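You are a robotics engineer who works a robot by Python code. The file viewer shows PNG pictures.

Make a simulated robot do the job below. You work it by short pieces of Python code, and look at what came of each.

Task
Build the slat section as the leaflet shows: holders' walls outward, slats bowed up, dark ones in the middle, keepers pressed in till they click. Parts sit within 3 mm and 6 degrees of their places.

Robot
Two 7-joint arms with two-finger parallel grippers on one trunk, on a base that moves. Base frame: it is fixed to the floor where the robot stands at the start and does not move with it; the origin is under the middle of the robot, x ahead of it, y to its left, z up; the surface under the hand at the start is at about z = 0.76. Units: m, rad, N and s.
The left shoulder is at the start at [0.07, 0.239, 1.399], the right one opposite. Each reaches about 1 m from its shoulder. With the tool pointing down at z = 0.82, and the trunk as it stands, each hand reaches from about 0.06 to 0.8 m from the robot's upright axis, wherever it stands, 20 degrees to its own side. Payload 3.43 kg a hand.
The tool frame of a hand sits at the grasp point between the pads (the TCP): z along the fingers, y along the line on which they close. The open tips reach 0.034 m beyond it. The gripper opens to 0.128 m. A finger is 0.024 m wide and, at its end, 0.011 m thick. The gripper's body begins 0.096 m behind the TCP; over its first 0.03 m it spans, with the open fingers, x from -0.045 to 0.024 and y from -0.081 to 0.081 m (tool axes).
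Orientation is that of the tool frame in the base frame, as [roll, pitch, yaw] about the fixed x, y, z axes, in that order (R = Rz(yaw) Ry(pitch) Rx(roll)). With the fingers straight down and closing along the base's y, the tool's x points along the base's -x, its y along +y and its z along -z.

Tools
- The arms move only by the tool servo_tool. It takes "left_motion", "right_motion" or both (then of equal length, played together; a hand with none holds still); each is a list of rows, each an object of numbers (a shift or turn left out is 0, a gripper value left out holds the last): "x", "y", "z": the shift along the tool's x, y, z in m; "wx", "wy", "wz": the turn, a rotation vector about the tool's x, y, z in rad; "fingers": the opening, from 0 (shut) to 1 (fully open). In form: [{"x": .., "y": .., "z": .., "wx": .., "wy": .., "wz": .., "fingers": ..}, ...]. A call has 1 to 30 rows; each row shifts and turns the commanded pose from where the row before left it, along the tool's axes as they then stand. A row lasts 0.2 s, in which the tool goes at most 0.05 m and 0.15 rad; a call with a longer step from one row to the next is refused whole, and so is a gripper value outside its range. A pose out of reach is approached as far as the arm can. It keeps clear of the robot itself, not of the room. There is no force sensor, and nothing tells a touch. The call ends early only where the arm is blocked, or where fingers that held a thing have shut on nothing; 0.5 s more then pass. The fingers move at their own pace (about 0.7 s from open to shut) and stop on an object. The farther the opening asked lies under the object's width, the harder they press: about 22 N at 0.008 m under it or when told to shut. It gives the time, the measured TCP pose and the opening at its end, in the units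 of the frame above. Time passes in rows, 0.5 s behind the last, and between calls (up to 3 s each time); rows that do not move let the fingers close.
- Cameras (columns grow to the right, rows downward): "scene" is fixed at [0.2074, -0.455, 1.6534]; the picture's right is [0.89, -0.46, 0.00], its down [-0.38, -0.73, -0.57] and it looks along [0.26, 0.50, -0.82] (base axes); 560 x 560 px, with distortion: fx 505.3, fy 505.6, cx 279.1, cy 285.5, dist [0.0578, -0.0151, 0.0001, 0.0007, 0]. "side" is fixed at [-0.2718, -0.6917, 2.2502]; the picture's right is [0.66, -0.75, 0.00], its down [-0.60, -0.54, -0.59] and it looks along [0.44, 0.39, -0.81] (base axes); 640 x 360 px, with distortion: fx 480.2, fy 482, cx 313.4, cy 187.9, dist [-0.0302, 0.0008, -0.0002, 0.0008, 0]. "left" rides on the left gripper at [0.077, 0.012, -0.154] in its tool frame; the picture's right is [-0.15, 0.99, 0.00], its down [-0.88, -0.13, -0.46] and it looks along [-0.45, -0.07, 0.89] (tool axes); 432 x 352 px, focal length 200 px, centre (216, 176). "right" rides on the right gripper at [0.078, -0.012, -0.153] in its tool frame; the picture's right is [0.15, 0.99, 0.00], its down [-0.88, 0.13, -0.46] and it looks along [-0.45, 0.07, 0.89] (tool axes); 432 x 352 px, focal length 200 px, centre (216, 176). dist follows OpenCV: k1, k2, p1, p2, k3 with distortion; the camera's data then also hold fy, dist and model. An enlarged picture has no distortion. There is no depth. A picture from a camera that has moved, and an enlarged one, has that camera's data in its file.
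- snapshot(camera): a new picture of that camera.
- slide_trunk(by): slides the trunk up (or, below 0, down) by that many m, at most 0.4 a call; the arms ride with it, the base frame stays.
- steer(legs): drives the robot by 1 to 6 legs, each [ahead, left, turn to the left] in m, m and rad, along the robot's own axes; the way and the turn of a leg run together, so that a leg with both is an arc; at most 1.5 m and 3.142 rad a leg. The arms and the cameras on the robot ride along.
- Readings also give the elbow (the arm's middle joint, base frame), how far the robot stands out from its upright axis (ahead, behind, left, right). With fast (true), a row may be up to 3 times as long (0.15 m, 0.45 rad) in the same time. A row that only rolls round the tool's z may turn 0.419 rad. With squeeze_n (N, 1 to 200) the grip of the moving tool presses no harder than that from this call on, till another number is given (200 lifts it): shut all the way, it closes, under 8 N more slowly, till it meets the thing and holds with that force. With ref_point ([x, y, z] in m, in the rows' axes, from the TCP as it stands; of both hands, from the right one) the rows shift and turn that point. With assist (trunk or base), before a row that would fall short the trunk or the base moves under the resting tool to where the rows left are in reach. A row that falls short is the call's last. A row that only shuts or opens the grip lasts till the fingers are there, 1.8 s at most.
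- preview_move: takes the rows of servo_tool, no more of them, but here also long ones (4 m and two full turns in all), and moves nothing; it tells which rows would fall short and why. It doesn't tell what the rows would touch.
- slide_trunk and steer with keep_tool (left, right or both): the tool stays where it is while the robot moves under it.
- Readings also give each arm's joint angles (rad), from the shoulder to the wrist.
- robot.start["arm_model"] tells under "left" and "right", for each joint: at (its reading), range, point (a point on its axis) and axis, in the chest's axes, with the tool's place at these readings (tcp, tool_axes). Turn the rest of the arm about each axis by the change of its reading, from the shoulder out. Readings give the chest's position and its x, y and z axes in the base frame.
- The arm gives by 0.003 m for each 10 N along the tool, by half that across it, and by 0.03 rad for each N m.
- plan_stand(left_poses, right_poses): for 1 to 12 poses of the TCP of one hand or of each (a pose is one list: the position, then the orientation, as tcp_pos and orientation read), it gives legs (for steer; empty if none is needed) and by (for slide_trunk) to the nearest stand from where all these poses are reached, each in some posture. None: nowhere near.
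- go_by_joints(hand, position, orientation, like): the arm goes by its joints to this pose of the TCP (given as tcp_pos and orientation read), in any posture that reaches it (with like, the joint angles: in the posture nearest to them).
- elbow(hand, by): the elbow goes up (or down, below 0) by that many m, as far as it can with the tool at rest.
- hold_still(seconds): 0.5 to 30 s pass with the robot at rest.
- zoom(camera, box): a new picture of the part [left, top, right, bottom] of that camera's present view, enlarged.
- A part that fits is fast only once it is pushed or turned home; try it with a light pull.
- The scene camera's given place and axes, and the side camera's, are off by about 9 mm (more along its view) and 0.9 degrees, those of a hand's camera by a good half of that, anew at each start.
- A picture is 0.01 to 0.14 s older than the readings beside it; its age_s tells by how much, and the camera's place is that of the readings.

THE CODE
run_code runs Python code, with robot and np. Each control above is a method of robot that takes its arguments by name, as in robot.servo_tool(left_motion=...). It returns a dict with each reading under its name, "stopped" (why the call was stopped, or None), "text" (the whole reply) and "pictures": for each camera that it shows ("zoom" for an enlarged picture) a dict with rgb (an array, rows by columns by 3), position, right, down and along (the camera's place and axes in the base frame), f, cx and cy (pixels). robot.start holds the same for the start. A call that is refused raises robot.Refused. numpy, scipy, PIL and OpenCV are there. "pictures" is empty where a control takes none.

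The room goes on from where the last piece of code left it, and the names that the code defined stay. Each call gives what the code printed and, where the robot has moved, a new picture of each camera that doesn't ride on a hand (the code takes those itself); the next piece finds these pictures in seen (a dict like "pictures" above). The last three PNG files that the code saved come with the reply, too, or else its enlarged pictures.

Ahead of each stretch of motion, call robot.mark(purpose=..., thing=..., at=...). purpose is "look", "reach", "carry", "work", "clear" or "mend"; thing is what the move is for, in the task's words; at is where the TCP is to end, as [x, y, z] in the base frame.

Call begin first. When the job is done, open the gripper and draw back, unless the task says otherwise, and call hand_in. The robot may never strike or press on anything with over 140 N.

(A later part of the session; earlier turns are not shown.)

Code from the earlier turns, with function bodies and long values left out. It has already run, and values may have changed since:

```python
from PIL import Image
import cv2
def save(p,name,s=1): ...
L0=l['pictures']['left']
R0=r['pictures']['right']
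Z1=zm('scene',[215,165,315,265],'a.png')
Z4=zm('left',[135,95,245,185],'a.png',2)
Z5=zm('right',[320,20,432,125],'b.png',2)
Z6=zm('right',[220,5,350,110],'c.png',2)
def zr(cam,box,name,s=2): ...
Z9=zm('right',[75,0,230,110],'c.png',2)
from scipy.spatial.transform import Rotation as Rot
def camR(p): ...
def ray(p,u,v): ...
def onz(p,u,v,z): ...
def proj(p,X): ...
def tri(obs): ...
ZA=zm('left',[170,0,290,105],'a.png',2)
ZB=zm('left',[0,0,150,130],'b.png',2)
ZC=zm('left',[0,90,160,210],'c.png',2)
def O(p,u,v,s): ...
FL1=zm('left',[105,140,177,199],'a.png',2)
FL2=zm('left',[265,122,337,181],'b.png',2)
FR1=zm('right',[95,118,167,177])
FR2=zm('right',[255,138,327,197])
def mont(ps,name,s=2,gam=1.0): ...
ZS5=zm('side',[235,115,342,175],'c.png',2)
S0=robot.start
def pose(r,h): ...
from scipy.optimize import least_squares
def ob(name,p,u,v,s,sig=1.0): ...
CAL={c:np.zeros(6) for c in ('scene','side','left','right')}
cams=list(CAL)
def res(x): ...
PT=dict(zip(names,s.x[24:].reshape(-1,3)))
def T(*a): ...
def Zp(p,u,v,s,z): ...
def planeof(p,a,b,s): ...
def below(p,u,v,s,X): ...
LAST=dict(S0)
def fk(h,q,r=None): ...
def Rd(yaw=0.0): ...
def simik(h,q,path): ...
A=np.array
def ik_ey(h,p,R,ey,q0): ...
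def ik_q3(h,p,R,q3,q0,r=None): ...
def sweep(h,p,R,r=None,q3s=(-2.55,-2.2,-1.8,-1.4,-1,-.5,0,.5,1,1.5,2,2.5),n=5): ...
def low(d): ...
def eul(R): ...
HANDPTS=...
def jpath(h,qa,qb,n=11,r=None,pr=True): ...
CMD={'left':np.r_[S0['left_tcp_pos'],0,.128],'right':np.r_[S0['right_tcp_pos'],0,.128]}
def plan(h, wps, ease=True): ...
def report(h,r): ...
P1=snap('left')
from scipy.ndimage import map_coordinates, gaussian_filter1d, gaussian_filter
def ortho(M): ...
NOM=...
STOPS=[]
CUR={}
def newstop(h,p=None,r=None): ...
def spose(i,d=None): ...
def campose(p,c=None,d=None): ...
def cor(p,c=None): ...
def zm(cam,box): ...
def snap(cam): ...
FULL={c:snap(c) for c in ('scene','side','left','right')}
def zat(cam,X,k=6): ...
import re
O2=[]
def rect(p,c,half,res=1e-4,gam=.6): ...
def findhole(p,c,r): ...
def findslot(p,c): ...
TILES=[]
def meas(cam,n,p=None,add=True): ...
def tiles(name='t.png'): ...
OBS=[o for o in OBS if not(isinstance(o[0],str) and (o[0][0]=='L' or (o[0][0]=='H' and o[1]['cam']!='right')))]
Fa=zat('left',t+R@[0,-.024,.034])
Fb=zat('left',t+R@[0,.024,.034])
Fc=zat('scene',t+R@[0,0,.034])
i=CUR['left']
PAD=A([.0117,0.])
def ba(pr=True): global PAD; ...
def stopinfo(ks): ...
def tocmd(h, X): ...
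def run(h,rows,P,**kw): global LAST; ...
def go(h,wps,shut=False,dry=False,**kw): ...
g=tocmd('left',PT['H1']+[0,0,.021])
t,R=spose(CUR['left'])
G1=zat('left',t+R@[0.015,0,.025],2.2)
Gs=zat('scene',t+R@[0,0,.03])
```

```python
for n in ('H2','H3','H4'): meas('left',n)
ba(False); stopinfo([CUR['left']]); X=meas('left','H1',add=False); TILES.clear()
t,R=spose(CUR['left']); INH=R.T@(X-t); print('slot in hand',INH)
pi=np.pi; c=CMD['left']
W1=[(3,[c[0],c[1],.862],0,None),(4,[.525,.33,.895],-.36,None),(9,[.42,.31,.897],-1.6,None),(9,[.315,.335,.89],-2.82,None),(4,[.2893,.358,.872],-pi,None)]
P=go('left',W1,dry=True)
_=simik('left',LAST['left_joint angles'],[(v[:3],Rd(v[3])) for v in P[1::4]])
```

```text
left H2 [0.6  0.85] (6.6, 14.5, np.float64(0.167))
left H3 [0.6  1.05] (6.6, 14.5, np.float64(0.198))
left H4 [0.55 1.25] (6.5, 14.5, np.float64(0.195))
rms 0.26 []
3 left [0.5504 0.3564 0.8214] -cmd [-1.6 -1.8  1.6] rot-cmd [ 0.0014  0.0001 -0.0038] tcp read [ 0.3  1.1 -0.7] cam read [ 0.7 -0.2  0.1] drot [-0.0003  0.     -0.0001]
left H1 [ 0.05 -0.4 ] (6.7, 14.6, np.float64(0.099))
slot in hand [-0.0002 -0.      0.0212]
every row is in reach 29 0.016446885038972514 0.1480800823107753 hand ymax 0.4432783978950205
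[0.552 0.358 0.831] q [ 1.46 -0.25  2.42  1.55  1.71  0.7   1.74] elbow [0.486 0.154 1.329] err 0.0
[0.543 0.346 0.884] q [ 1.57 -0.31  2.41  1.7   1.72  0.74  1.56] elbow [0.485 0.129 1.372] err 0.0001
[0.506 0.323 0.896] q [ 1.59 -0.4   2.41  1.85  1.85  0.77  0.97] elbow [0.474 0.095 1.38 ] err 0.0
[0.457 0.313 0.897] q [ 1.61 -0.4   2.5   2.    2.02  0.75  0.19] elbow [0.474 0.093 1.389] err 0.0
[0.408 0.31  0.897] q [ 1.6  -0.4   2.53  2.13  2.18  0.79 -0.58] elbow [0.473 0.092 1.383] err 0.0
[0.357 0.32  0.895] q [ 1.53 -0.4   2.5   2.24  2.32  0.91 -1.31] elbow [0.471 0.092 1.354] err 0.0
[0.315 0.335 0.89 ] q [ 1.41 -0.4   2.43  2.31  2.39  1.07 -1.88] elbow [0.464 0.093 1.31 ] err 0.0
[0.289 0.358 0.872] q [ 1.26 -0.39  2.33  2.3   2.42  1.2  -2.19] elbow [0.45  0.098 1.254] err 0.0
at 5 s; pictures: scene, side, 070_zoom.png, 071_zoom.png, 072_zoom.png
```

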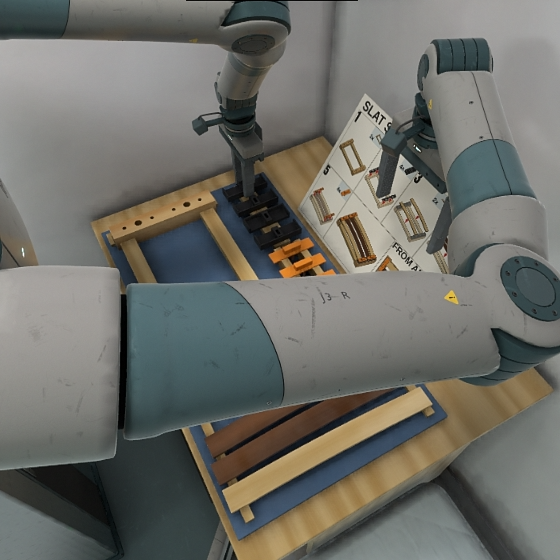

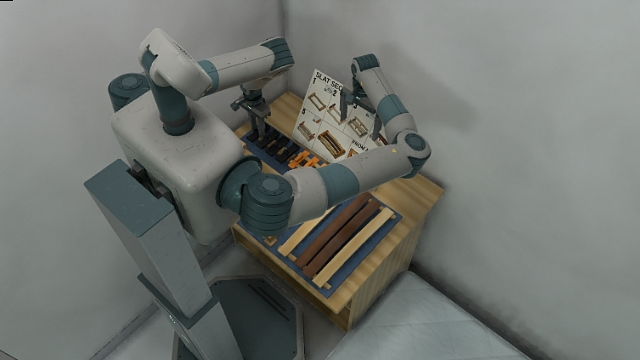

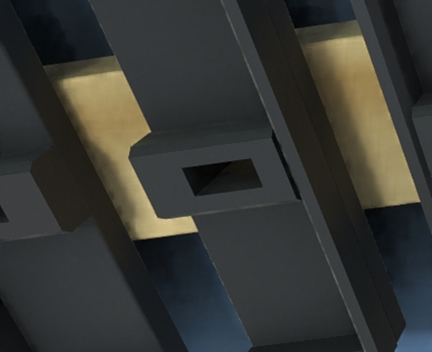

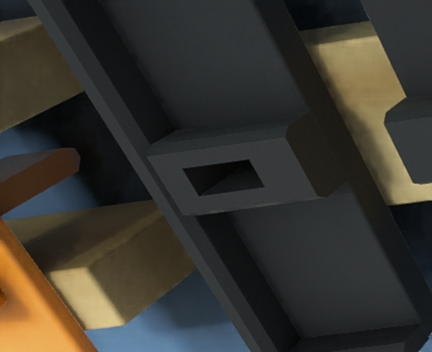

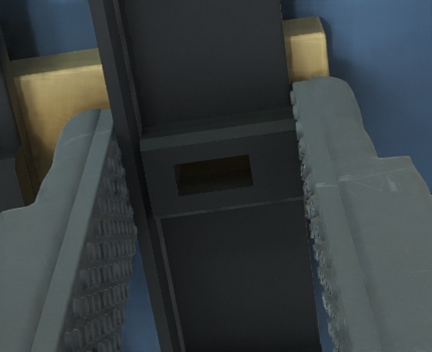

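```python
W1[-1]=(4,[.2895,.3585,.870],-pi+.002,None)
robot.mark(purpose='carry',thing='holder',at=[.288,.357,.846])
go('left',W1)
def inhand_slot(h,z):
    t,R=spose(CUR[h]); PT['Hx']=t+R@[0,0,z]; X=meas(h,'Hx',add=False); del PT['Hx']; return R.T@(X-t),X
for n in ('L3','L4'): meas('left',n)
ba(); stopinfo([CUR['left']]); print(inhand_slot('left',.0212),PT['L1']); tiles()
t,R=spose(CUR['left'])
G1=zat('left',t+R@[0.04,0,.025],1.7); Gs=zat('scene',t+R@[0,0,.04]); Gd=zat('right',t+R@[0,0,.04])
mont([G1],'a.png',2,.7); mont([Gs],'b.png',1.6,.7)
```

```text
left stopped: None | t 11.0 tcp [0.287  0.3585 0.8707] minus cmd mm [-2.5  0.   0.7] rot err [-0.0046 -0.002   0.005 ] grip 0.0338
   q [1.241, -0.396, 2.313, 2.309, 2.435, 1.232, -2.194] elbow [0.4464, 0.0962, 1.2446] chest [0.0065, 0.0005, 1.3984] base [-0.0048, 0.0034, 0.003] out [0.714, 0.299, 0.424, 0.418]
left L3 [0.3  0.77] (8.2, 8.33)
left L4 [0.27 0.88] (15.87, 15.92)
rms 0.26 []
scene [-0.0044  0.0046  0.0175 -0.0003 -0.0043 -0.0027] sd [0.0022 0.0023 0.0018 0.0025 0.0023 0.002 ]
side [-0.0118 -0.0066  0.0031 -0.0014  0.0009 -0.004 ] sd [0.0027 0.0026 0.0021 0.0047 0.0049 0.0038]
left [-0.0023  0.0016  0.0018 -0.0005  0.0031 -0.0023] sd [0.0025 0.0022 0.0015 0.0005 0.0005 0.0006]
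right [-0.006   0.0102  0.0004  0.0047  0.0062  0.0018] sd [0.0034 0.0024 0.0017 0.0006 0.0007 0.0007]
pad [0.0117 0.0007]
4 left [0.2883 0.3576 0.8716] -cmd [-1.2 -0.9  1.6] rot-cmd [-0.005  -0.0015  0.0037] tcp read [-1.3  0.9 -0.9] cam read [1.6 0.  0.9] drot [-0.0001  0.     -0.0002]
left Hx [-0.2  -0.05] (6.6, 14.5, np.float64(0.102))
(array([-0.0002,  0.    ,  0.0212]), array([0.2881, 0.3575, 0.8504])) [0.2882 0.3572 0.8089]
at 11 s; pictures: scene, side, t.png, a.png, b.png
```

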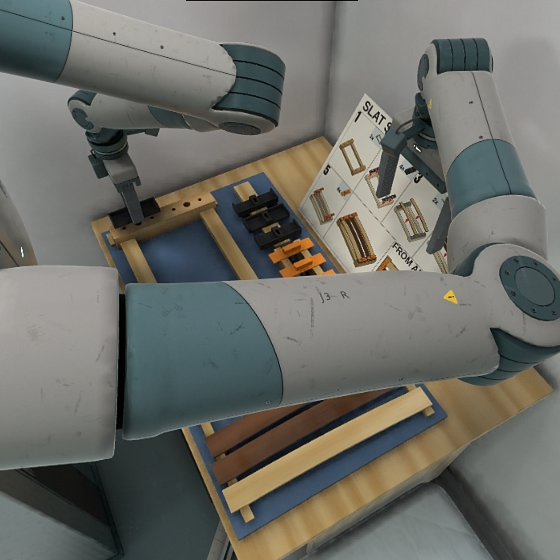

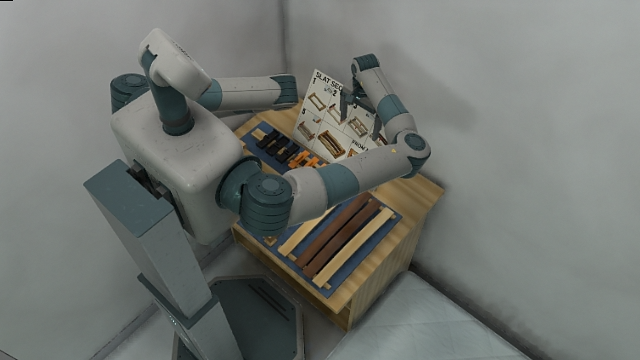

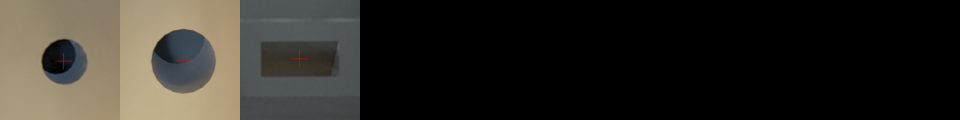

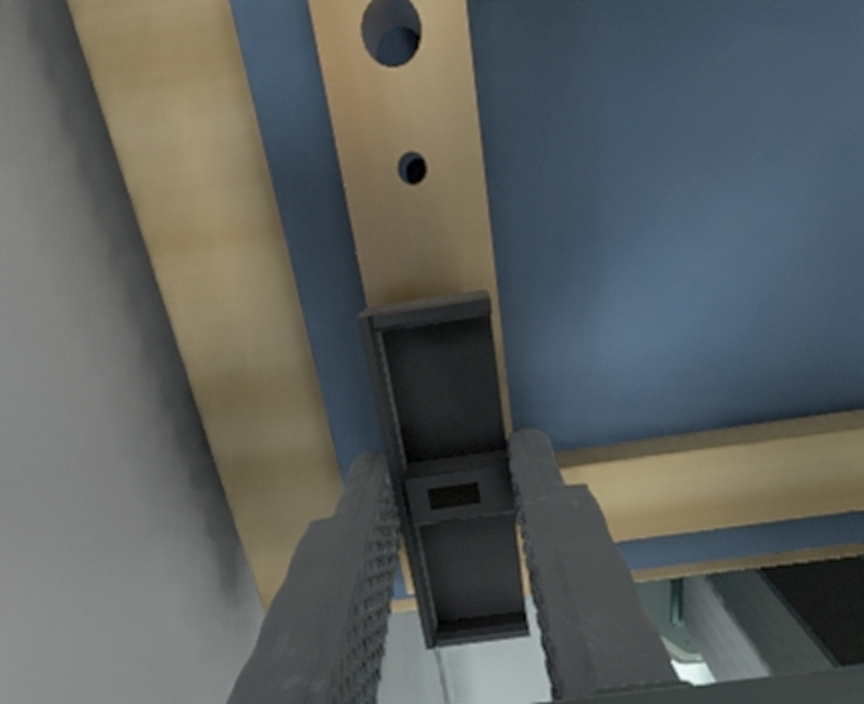

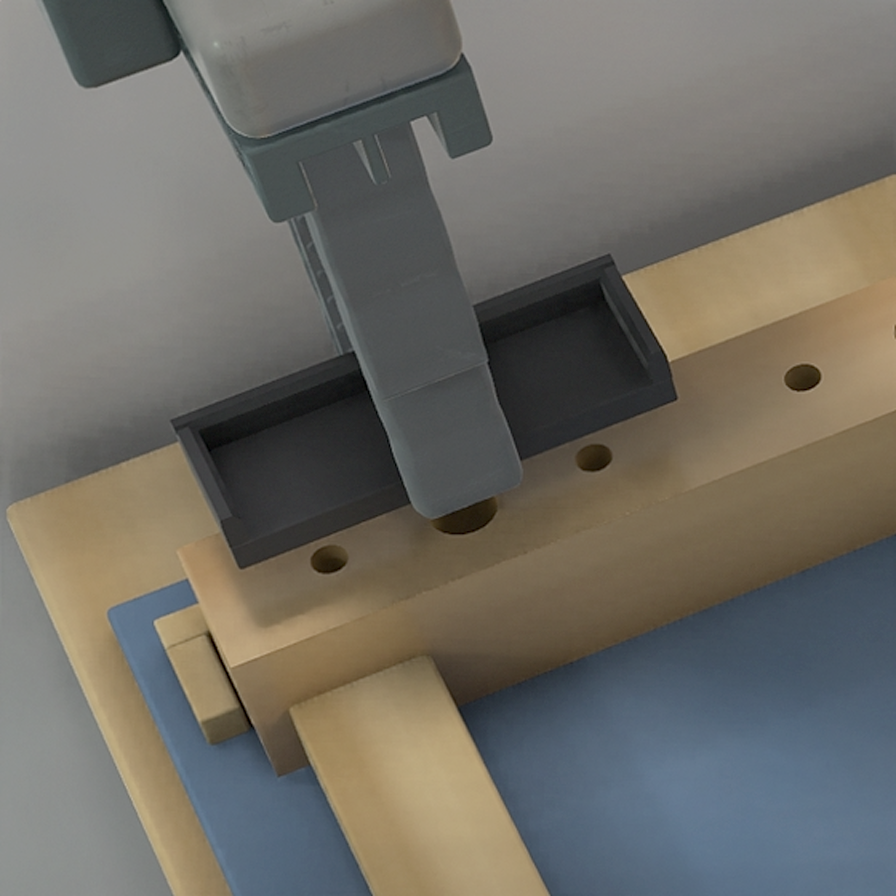

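```python
a,b=Zp(Gs,172,421,1.6,.8504),Zp(Gs,611,254,1.6,.8504); print(a,b,(a+b)/2-[0,.017,0])
c=CMD['left']; g=A([c[0]+.0001,c[1]-.0002,c[2]-(.8716-.8461)-.003]); yw=c[3]-.005
robot.mark(purpose='carry',thing='holder',at=[.288,.357,.846])
go('left',[(2,[g[0],g[1],c[2]-.009],yw,None),(5,g,yw,None)])
def chk(h,z=.0212,k=1.7):
    t,R=spose(CUR[h]); print('in hand',inhand_slot(h,z)); TILES.clear()
    G1=zat(h,t+R@[0.04,0,.025],k); Gs=zat('scene',t+R@[0,0,.04]); mont([G1,Gs],'a.png',1.4,.7); return G1,Gs
meas('left','L3'); ba(False); stopinfo([CUR['left']]); G1,Gs=chk('left')
```

```text
[0.2365 0.3732 0.8504] [0.3401 0.3741 0.8504] [0.2883 0.3566 0.8504]
left stopped: None | t 12.9 tcp [0.2869 0.3571 0.8461] minus cmd mm [-2.7 -1.2  4.6] rot err [-0.0016  0.     -0.001 ] grip 0.0338
   q [1.203, -0.391, 2.33, 2.246, 2.468, 1.194, -2.185] elbow [0.441, 0.0997, 1.232] chest [0.006, -0.0008, 1.3992] base [-0.0048, 0.0034, 0.003] out [0.714, 0.299, 0.423, 0.419]
left L3 [-0.07 -0.17] (8.27, 8.3)
rms 0.25 []
5 left [0.2884 0.3576 0.8462] -cmd [-1.2 -0.7  4.7] rot-cmd [-0.001   0.0005 -0.0003] tcp read [-1.5 -0.5 -0.1] cam read [1.4 0.2 0.1] drot [ 0. -0.  0.]
left Hx [-0.2  0. ] (6.6, 14.6, np.float64(0.137))
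in hand (array([-0.0002,  0.    ,  0.0212]), array([0.2882, 0.3575, 0.825 ]))
at 13 s; pictures: scene, side, a.png
```

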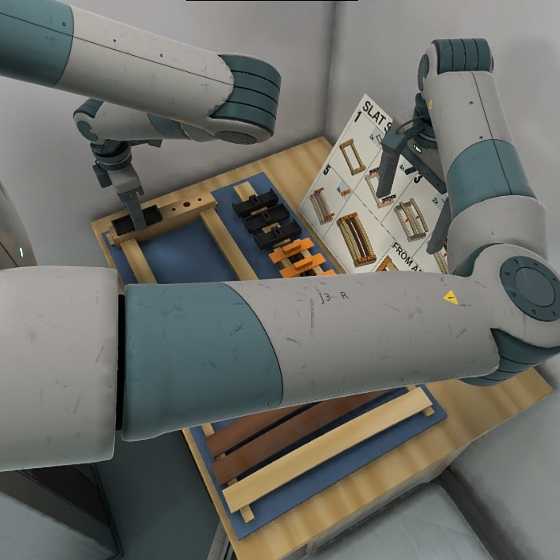

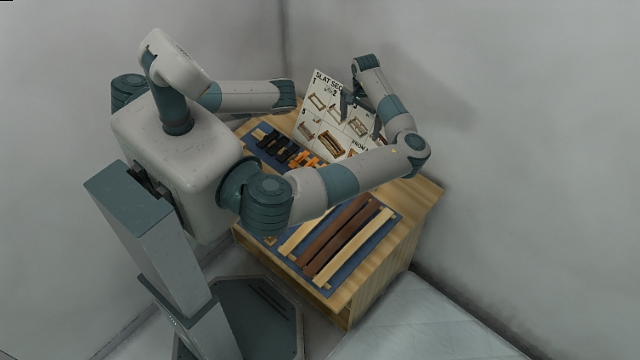

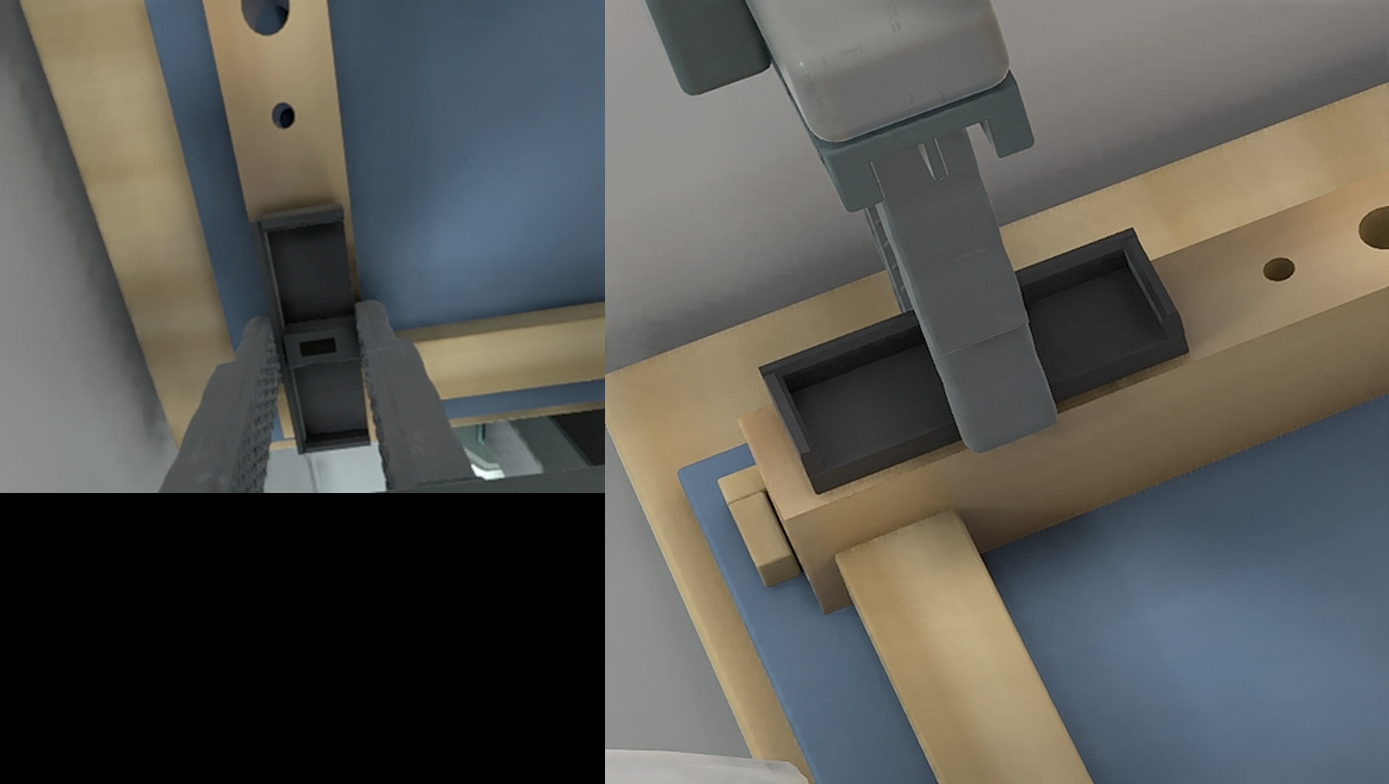

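```python
c=CMD['left'].copy(); BOXc=PT['L1']+[0,0,0]
Ga=zat('scene',BOXc)
robot.mark(purpose='work',thing='holder',at=[.288,.357,.848])
go('left',[(3,c[:3]+[0,0,.0055],None,None)])
Gb=zat('scene',BOXc)
for n in ('L3','L4','L5'): meas('scene',n,add=False)
meas('left','L3',add=False); print(inhand_slot('left',.0212)); TILES.clear()
mont([Ga,Gb],'a.png',1.2,.7)
```

```text
left stopped: None | t 13.8 tcp [0.2875 0.3579 0.8475] minus cmd mm [-2.1 -0.4  0.5] rot err [-0.0016  0.     -0.001 ] grip 0.0338
   q [1.204, -0.393, 2.33, 2.251, 2.468, 1.197, -2.185] elbow [0.4381, 0.0968, 1.2336] chest [0.0064, -0.0006, 1.3989] base [-0.0048, 0.0034, 0.003] out [0.714, 0.299, 0.423, 0.418]
scene L3 [0.01 0.04] (8.4, 8.58)
scene L4 [-0.   -0.02] (15.86, 15.99)
scene L5 [-0.03  0.06] (8.41, 8.52)
left L3 [0.56 0.22] (8.29, 8.35)
left Hx [-0.2  0. ] (6.6, 14.6, np.float64(0.134))
(array([-0.0002,  0.    ,  0.0212]), array([0.2885, 0.3576, 0.8265]))
at 14 s; pictures: scene, side, a.png
```

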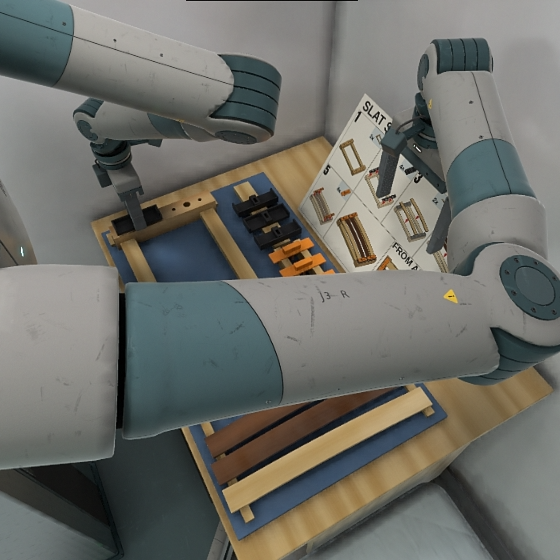

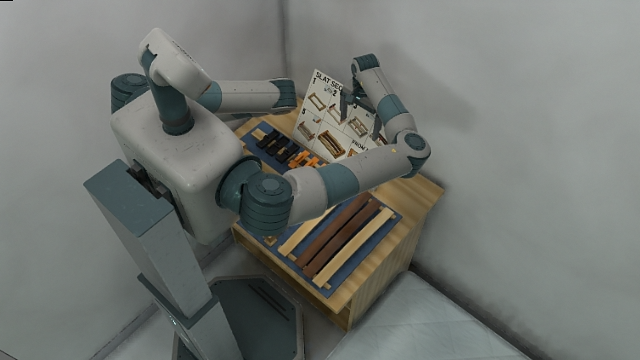

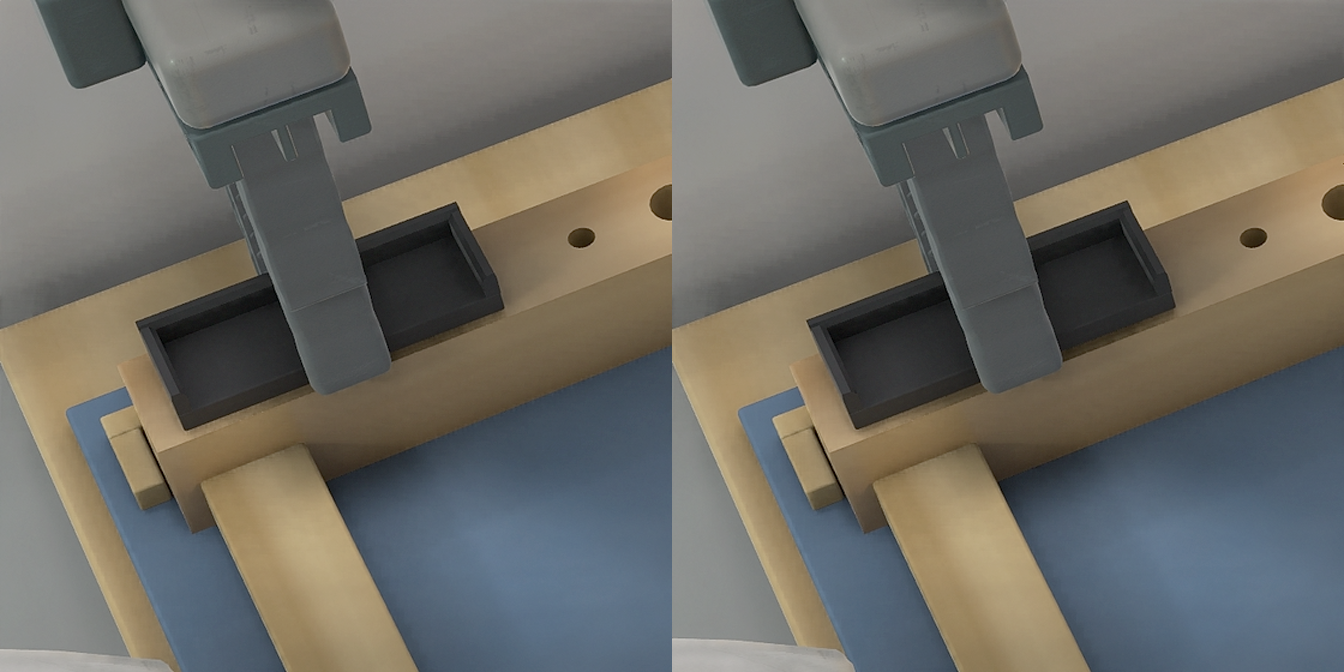

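```python
def shift(pa,pb,X,r=22):
    u,v=proj(cor(pa),X).round().astype(int); u2,v2=proj(cor(pb),X).round().astype(int)
    f=lambda p,u,v:cv2.GaussianBlur((p['rgb'][v-r:v+r,u-r:u+r]/255.).mean(-1).astype(np.float32),(0,0),1)
    M=np.eye(2,3,dtype=np.float32)
    try: _,M=cv2.findTransformECC(f(pa,u,v),f(pb,u2,v2),M,cv2.MOTION_TRANSLATION,(3,100,1e-6),None,3)
    except cv2.error: return None
    dz=proj(cor(pa),A(X)+[0,0,.001])-proj(cor(pa),X); d=M[:,2]
    return d.round(2),'as z mm',round(float(d@dz/(dz@dz)),2)
L1=PT['L1']
for nm,X in [('holder corner a',L1+[-.052,.017,.016]),('holder corner b',L1+[.052,.017,.016]),('holder low',L1+[.052,-.017,.0]),('rail corner',L1+[-.062,-.02,-.04]),('hole',PT['L3']),('hand',L1+[-.02,-.08,.133])]: print(nm,shift(Ga,Gb,X))
Image.fromarray(np.zeros((8,8,3),np.uint8)).save('n.png')
```

```text
holder corner a (array([-0.79, -1.23], dtype=float32), 'as z mm', 0.73)
holder corner b (array([-0.54, -1.  ], dtype=float32), 'as z mm', 0.57)
holder low (array([-0.52,  0.23], dtype=float32), 'as z mm', -0.04)
rail corner (array([ 0.01, -0.09], dtype=float32), 'as z mm', 0.04)
hole (array([0.03, 0.03], dtype=float32), 'as z mm', -0.02)
hand (array([-0.21, -0.15], dtype=float32), 'as z mm', 0.09)
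at 14 s; pictures: n.png
```

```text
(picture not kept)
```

```python
c=CMD['left'].copy(); z0=c[2]-.0025
robot.mark(purpose='work',thing='holder',at=[.288,.357,.846])
go('left',[(2,[c[0],c[1],z0-.005],None,None)])
Gc=zat('scene',BOXc)
for nm,X in [('holder corner a',L1+[-.052,.017,.016]),('holder corner b',L1+[.052,.017,.016])]: print(nm,shift(Ga,Gc,X))
def seq(h,parts):
    # parts: lists of waypoints, or a number = grip width row; returns rows and path without moving
    keep=CMD[h].copy(); rows=[];Ps=[]
    for part in parts:
        if isinstance(part,(int,float)):
            rows.append({'fingers':part/.128}); CMD[h][4]=part; Ps.append(CMD[h][None].copy())
        else:
            r,P=plan(h,part); rows+=r; CMD[h]=P[-1].copy(); Ps.append(P)
    CMD[h]=keep; return rows,np.vstack(Ps)
robot.mark(purpose='clear',thing='holder',at=[.29,.357,.875])
run('left',*seq('left',[[(1,[c[0],c[1],z0],None,None)],.048,[(2,[c[0]+.002,c[1],.873],None,None)]]))
for n in ('L3','L4'): meas('left',n)
PT['PL1_']=L1+[0,0,.016]; meas('left','PL1_'); meas('scene','PL1_'); ba(False); stopinfo([CUR['left']]); print(PT['PL1_']-PT['L1'])
g=PT['H2']+[0.0012,0.0008,.021-.0016]
robot.mark(purpose='reach',thing='holder',at=list(g))
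go('left',[(4,[.42,.33,.885],None,None),(4,[g[0]-.002,g[1],.862],-pi,None),(4,g,-pi,None)],shut=True)
for n in ('H3','H4'): meas('left',n)
ba(False); stopinfo([CUR['left']]); zin=spose(CUR['left'])[0][2]-PT['H2'][2]; print(zin); G1,Gs=chk('left',zin)
```

```text
left stopped: None | t 14.5 tcp [0.2874 0.3575 0.8472] minus cmd mm [-2.2 -0.8  7.7] rot err [-0.0016  0.     -0.001 ] grip 0.0338
   q [1.199, -0.393, 2.327, 2.243, 2.464, 1.196, -2.18] elbow [0.4395, 0.0968, 1.2298] chest [0.0047, -0.0011, 1.3991] base [-0.0048, 0.0034, 0.003] out [0.714, 0.299, 0.423, 0.42]
holder corner a (array([-0.03,  0.57], dtype=float32), 'as z mm', -0.26)
holder corner b (array([-0.09,  0.53], dtype=float32), 'as z mm', -0.25)
left stopped: None | t 16.1 tcp [0.2887 0.357  0.8742] minus cmd mm [-2.9 -1.3  1.2] rot err [-0.0016  0.002  -0.001 ] grip 0.0475
   q [1.253, -0.398, 2.316, 2.313, 2.426, 1.22, -2.201] elbow [0.4461, 0.095, 1.2517] chest [0.0055, -0.0005, 1.3983] base [-0.0048, 0.0034, 0.003] out [0.714, 0.299, 0.423, 0.418]
left L3 [-0.42 -0.13] (8.27, 8.29)
left L4 [-0.37 -0.12] (15.89, 15.95)
left PL1_ [-1.3   0.05] (6.4, 14.7, np.float64(0.108))
scene PL1_ [-2.7  -1.45] (7.0, 14.9, np.float64(0.005))
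rms 0.27 []
8 left [0.2897 0.3572 0.8751] -cmd [-1.9 -1.1  2.1] rot-cmd [-0.0012  0.0026 -0.0015] tcp read [-1.  -0.2 -0.9] cam read [ 0.6 -0.  -0.2] drot [-0.     -0.0001 -0.0002]
[-0.0024  0.0005  0.0138]
left stopped: None | t 19.8 tcp [0.5507 0.3022 0.8204] minus cmd mm [-1.2 -0.6  1. ] rot err [ 0.0006  0.005  -0.004 ] grip 0.0337
   q [1.449, -0.353, 2.445, 1.571, 1.758, 0.661, -1.367] elbow [0.4722, 0.1101, 1.3275] chest [0.0073, -0.0004, 1.4036] base [-0.0048, 0.0034, 0.003] out [0.714, 0.299, 0.367, 0.418]
left H3 [0.9  0.55] (6.6, 14.7, np.float64(0.17))
left H4 [0.9 0.5] (6.6, 14.6, np.float64(0.221))
rms 0.27 []
9 left [0.5509 0.302  0.8202] -cmd [-1.  -0.8  0.9] rot-cmd [ 0.0003  0.0044 -0.0036] tcp read [-0.2  0.2  0.2] cam read [ 1.3  0.5 -0.3] drot [ 0.      0.     -0.0001]
0.020513813615111842
left Hx [ 0.6  -0.05] (6.6, 14.7, np.float64(0.108))
in hand (array([0.0006, 0.    , 0.0205]), array([0.5514, 0.3019, 0.7997]))
at 20 s; pictures: scene, side, a.png
```

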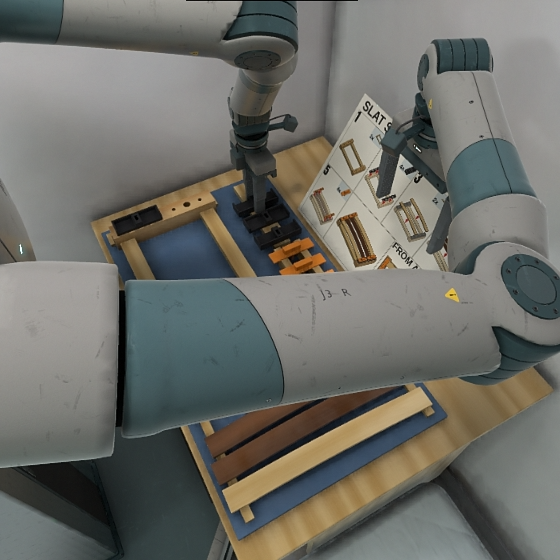

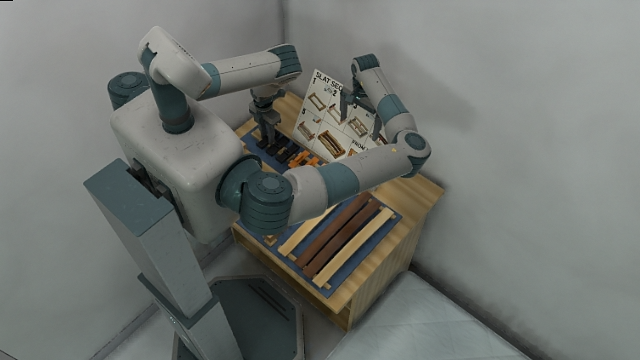

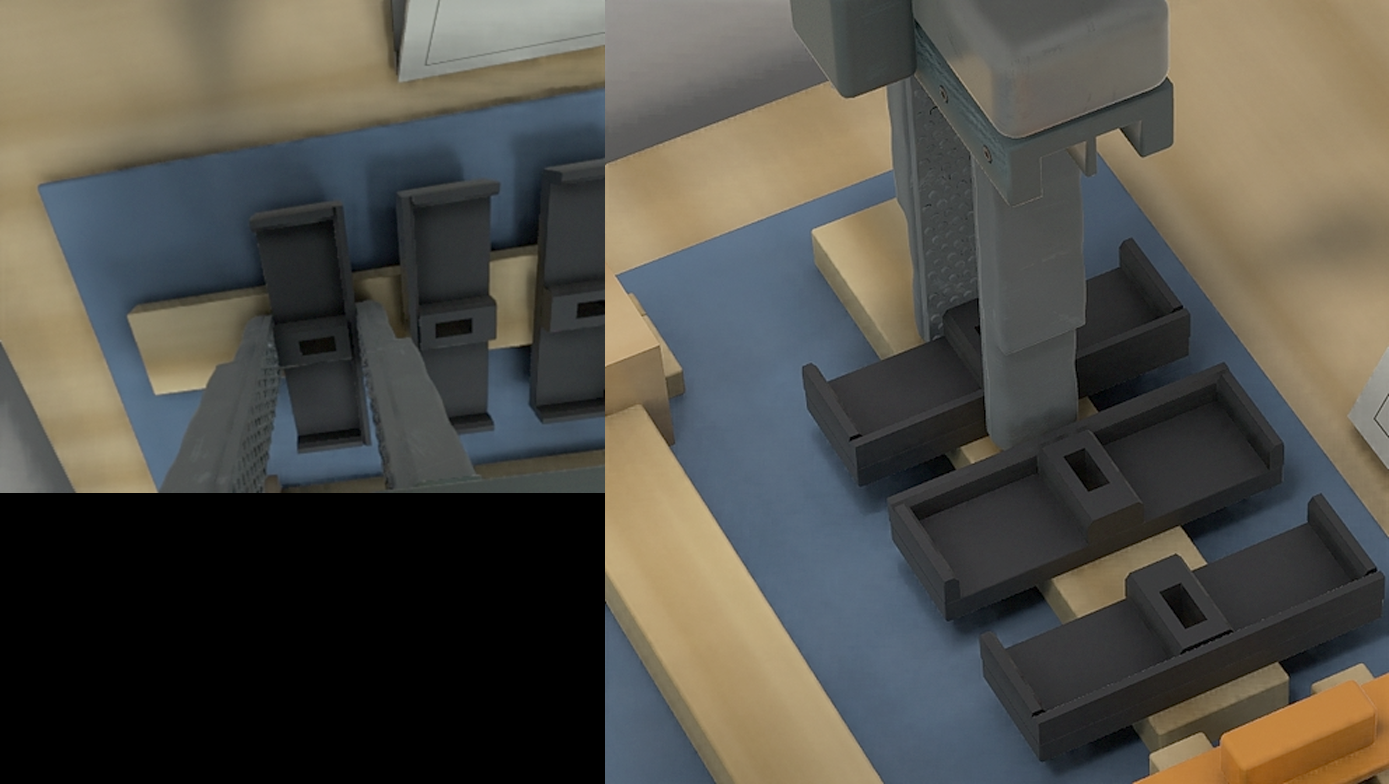

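```python
OBS=[o for o in OBS if not(o[0]=='PL1_' and o[1]['cam']=='scene')]
PT['PL1_']=PT['L1']+[0,0,.016]; meas('scene','PL1_')
for n in ('L3','L4','L5'): meas('scene',n,add=False)
ba(); print(PT['PL1_']-PT['L1']); stopinfo([8,9])
c=CMD['left'].copy(); L4=PT['L4']; e=[L4[0]+.0015+.0006,L4[1]+.0017,.869]
W=[(3,[c[0],c[1],.862],-pi,None),(4,[.54,.304,.888],-pi+.36,None),(9,[.49,.309,.892],-1.54,None),(9,[.425,.336,.886],-.32,None),(4,e,.002,None)]
P=go('left',W,dry=True)
assert max((v[:3]+HANDPTS@Rd(v[3]).T)[:,1].max() for v in P)<.447
robot.mark(purpose='carry',thing='holder',at=[.404,.357,.846])
go('left',W)
meas('left','PL1_'); ba(False); stopinfo([CUR['left']]); tiles(); G1,Gs=chk('left',zin); print(PT['L4'])
```

```text
scene PL1_ [-0.05  1.15] (6.5, 14.5, np.float64(0.149))
scene L3 [ 0.11 -0.01] (8.45, 8.51)
scene L4 [ 0.01 -0.03] (15.89, 16.0)
scene L5 [0.01 0.09] (8.43, 8.52)
rms 0.25 []
scene [-0.0047  0.0046  0.0175 -0.0002 -0.0044 -0.0034] sd [0.0021 0.0022 0.0016 0.0025 0.0023 0.0018]
side [-0.0119 -0.0065  0.003  -0.0013  0.0008 -0.0051] sd [0.0027 0.0025 0.0021 0.0047 0.0049 0.0037]
left [-0.002   0.0018  0.0015 -0.0005  0.0032 -0.0022] sd [0.0024 0.0019 0.0014 0.0004 0.0005 0.0006]
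right [-0.0062  0.0102  0.0003  0.0047  0.0061  0.0018] sd [0.0033 0.0024 0.0017 0.0006 0.0007 0.0007]
pad [0.0117 0.0006]
[-0.0002 -0.      0.0173]
8 left [0.29   0.3572 0.8743] -cmd [-1.6 -1.1  1.3] rot-cmd [-0.0011  0.0026 -0.0011] tcp read [-1.3 -0.2 -0.1] cam read [ 0.4 -0.1  0.6] drot [ 0.0001 -0.0001  0.0002]
9 left [0.5508 0.302  0.8204] -cmd [-1.1 -0.8  1. ] rot-cmd [ 0.0002  0.0044 -0.0036] tcp read [-0.1  0.2  0. ] cam read [ 1.4  0.5 -0.4] drot [-0.      0.     -0.0002]
every row is in reach 29 0.01693000777000364 0.14830808165314946 hand ymax 0.4440100180150529
left stopped: None | t 26.1 tcp [0.4043 0.3585 0.8695] minus cmd mm [-1.7 -0.4  0.5] rot err [0.0046 0.001  0.0006] grip 0.0337
   q [1.553, -0.222, 2.564, 2.058, 2.222, 0.745, 1.005] elbow [0.4908, 0.1643, 1.3661] chest [0.007, -0.0001, 1.4033] base [-0.0048, 0.0034, 0.003] out [0.714, 0.299, 0.423, 0.418]
left PL1_ [-0.35 -0.25] (6.7, 14.7, np.float64(0.155))
rms 0.25 []
10 left [0.4042 0.3585 0.8698] -cmd [-1.8 -0.4  0.8] rot-cmd [ 0.0046 -0.      0.    ] tcp read [ 0.1 -0.  -0.3] cam read [-0.6 -0.3  0.4] drot [ 0.     -0.0001 -0.0001]
left Hx [-0.6  0. ] (6.6, 14.6, np.float64(0.092))
in hand (array([0.0006, 0.    , 0.0205]), array([0.4036, 0.3586, 0.8493]))
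[0.4039 0.3572 0.8088]
at 26 s; pictures: scene, side, t.png, a.png
```

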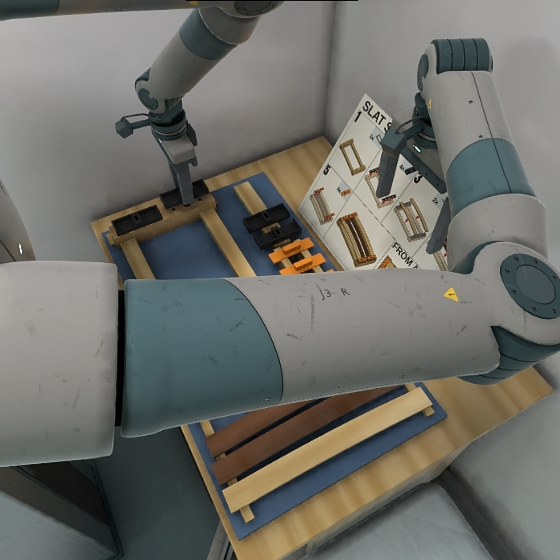

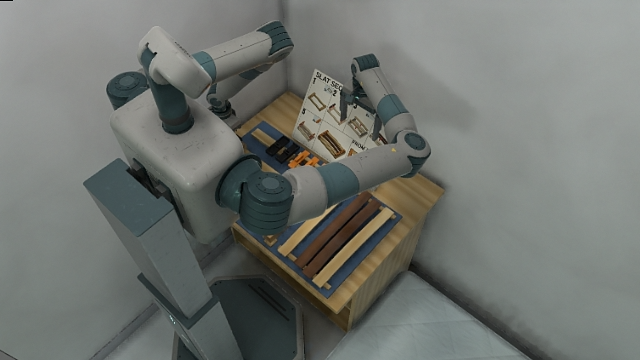

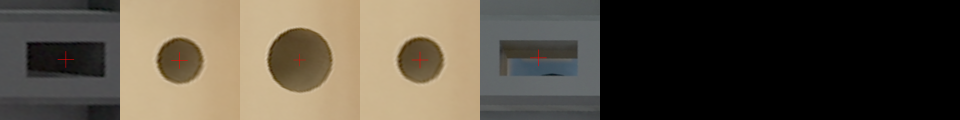

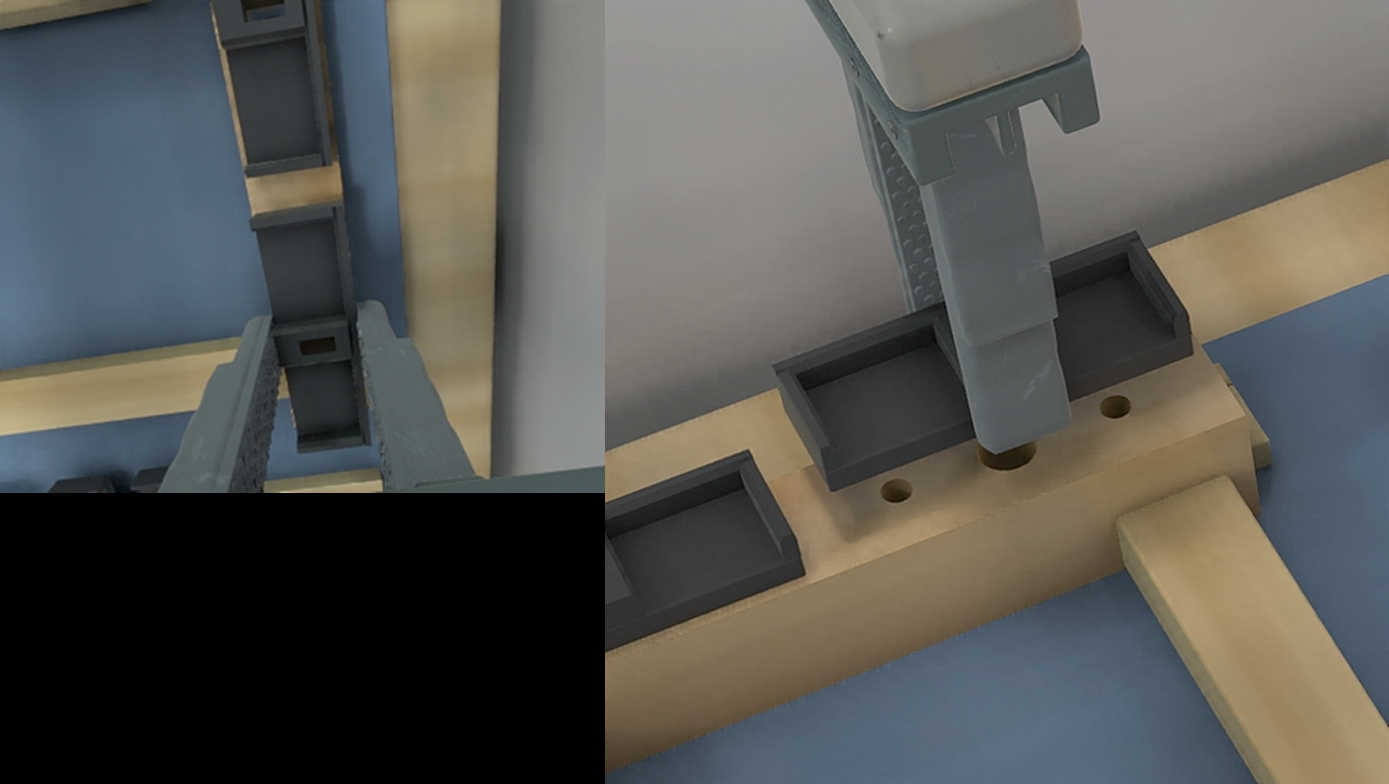

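```python
def vrect(p,c,hx,z0,z1,res=1e-4,gam=.5):
    xs=np.arange(-hx,hx,res);zs=np.arange(z1,z0,-res)
    G=np.stack(np.broadcast_arrays(c[0]+xs[None,:],c[1],c[2]+zs[:,None]),-1); uv=proj(cor(p),G)-.5; im=(p['rgb']/255.)**gam
    im=(255*np.stack([map_coordinates(im[...,k],[uv[...,1],uv[...,0]],order=1,mode='nearest') for k in range(3)],-1)).astype(np.uint8)
    for z in np.arange(0,-.021,-.005): k=int((z1-z)/res); im[k,:40]=(255,0,0); im[k,-40:]=(255,0,0)
    return im,zs
out=[]
for n in ('H4','PL1_'):
    p=zat('scene',PT[n]); im,zs=vrect(p,PT[n]+[0,-.017,0],.058,-.024,.004); out.append(im)
    for a,b in((100,200),(520,640),(960,1060)):
        pr=np.abs(gaussian_filter1d(im[:,a:b].astype(float).mean(1),2,axis=0,order=1)).sum(1); k=(zs<-.012)&(zs>-.0195); print(n,a,zs[k][pr[k].argmax()].round(4))
Image.fromarray(np.vstack(out)).save('a.png')
```

```text
H4 100 -0.0165
H4 520 -0.0163
H4 960 -0.016
PL1_ 100 -0.0165
PL1_ 520 -0.0167
PL1_ 960 -0.0168
at 26 s; pictures: a.png
```

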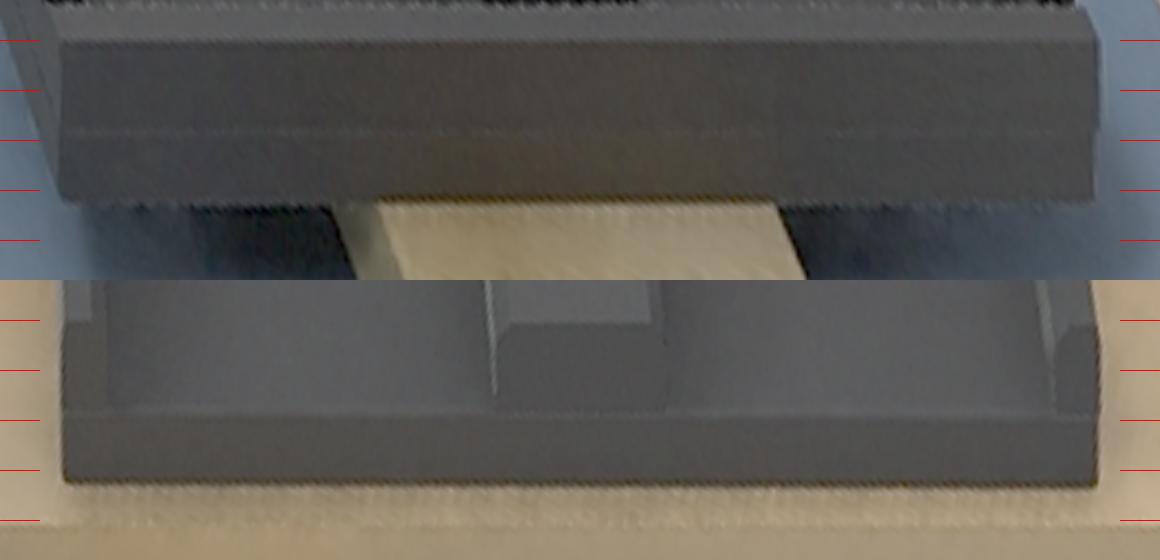

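```python
Gd=zat('scene',BOXc)
for nm,X in [('holder corner a',L1+[-.052,.017,.016]),('holder corner b',L1+[.052,.017,.016]),('holder low a',L1+[-.052,-.017,.0]),('rail corner',L1+[-.062,-.02,-.04])]: print(nm,shift(Ga,Gd,X))
a,b=Zp(Gs,772-605,367,1.4,.8493),Zp(Gs,1137-605,232,1.4,.8493); print(a,b,(a+b)/2-[0,.017,0])
c=CMD['left'].copy(); z0=c[2]-(.8493-(.8088+.0163)); g=A([c[0]+.0003,c[1]-.0014,z0-.006])
robot.mark(purpose='work',thing='holder',at=[.404,.357,.846])
go('left',[(2,[g[0],g[1],c[2]-.007],0.001,None),(6,g,None,None)])
Ga=zat('scene',L4); G1,Gs=chk('left',zin)
```

```text
holder corner a (array([-0.03,  0.84], dtype=float32), 'as z mm', -0.39)
holder corner b (array([0.06, 0.58], dtype=float32), 'as z mm', -0.3)
holder low a (array([-0.01,  0.78], dtype=float32), 'as z mm', -0.37)
rail corner (array([-0.31,  1.01], dtype=float32), 'as z mm', -0.45)
[0.352  0.3751 0.8493] [0.4559 0.3747 0.8493] [0.4039 0.3579 0.8493]
left stopped: None | t 28.0 tcp [0.4033 0.3571 0.8464] minus cmd mm [-3.  -0.4  7.6] rot err [0.0036 0.001  0.0016] grip 0.0337
   q [1.496, -0.227, 2.557, 2.0, 2.234, 0.745, 1.03] elbow [0.4922, 0.1593, 1.3443] chest [0.0045, -0.0011, 1.4034] base [-0.0048, 0.0034, 0.003] out [0.714, 0.299, 0.422, 0.419]
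left Hx [-0.65  0.  ] (6.7, 14.6, np.float64(0.112))
in hand (array([0.0006, 0.    , 0.0205]), array([0.4029, 0.3568, 0.8258]))
at 28 s; pictures: scene, side, a.png
```

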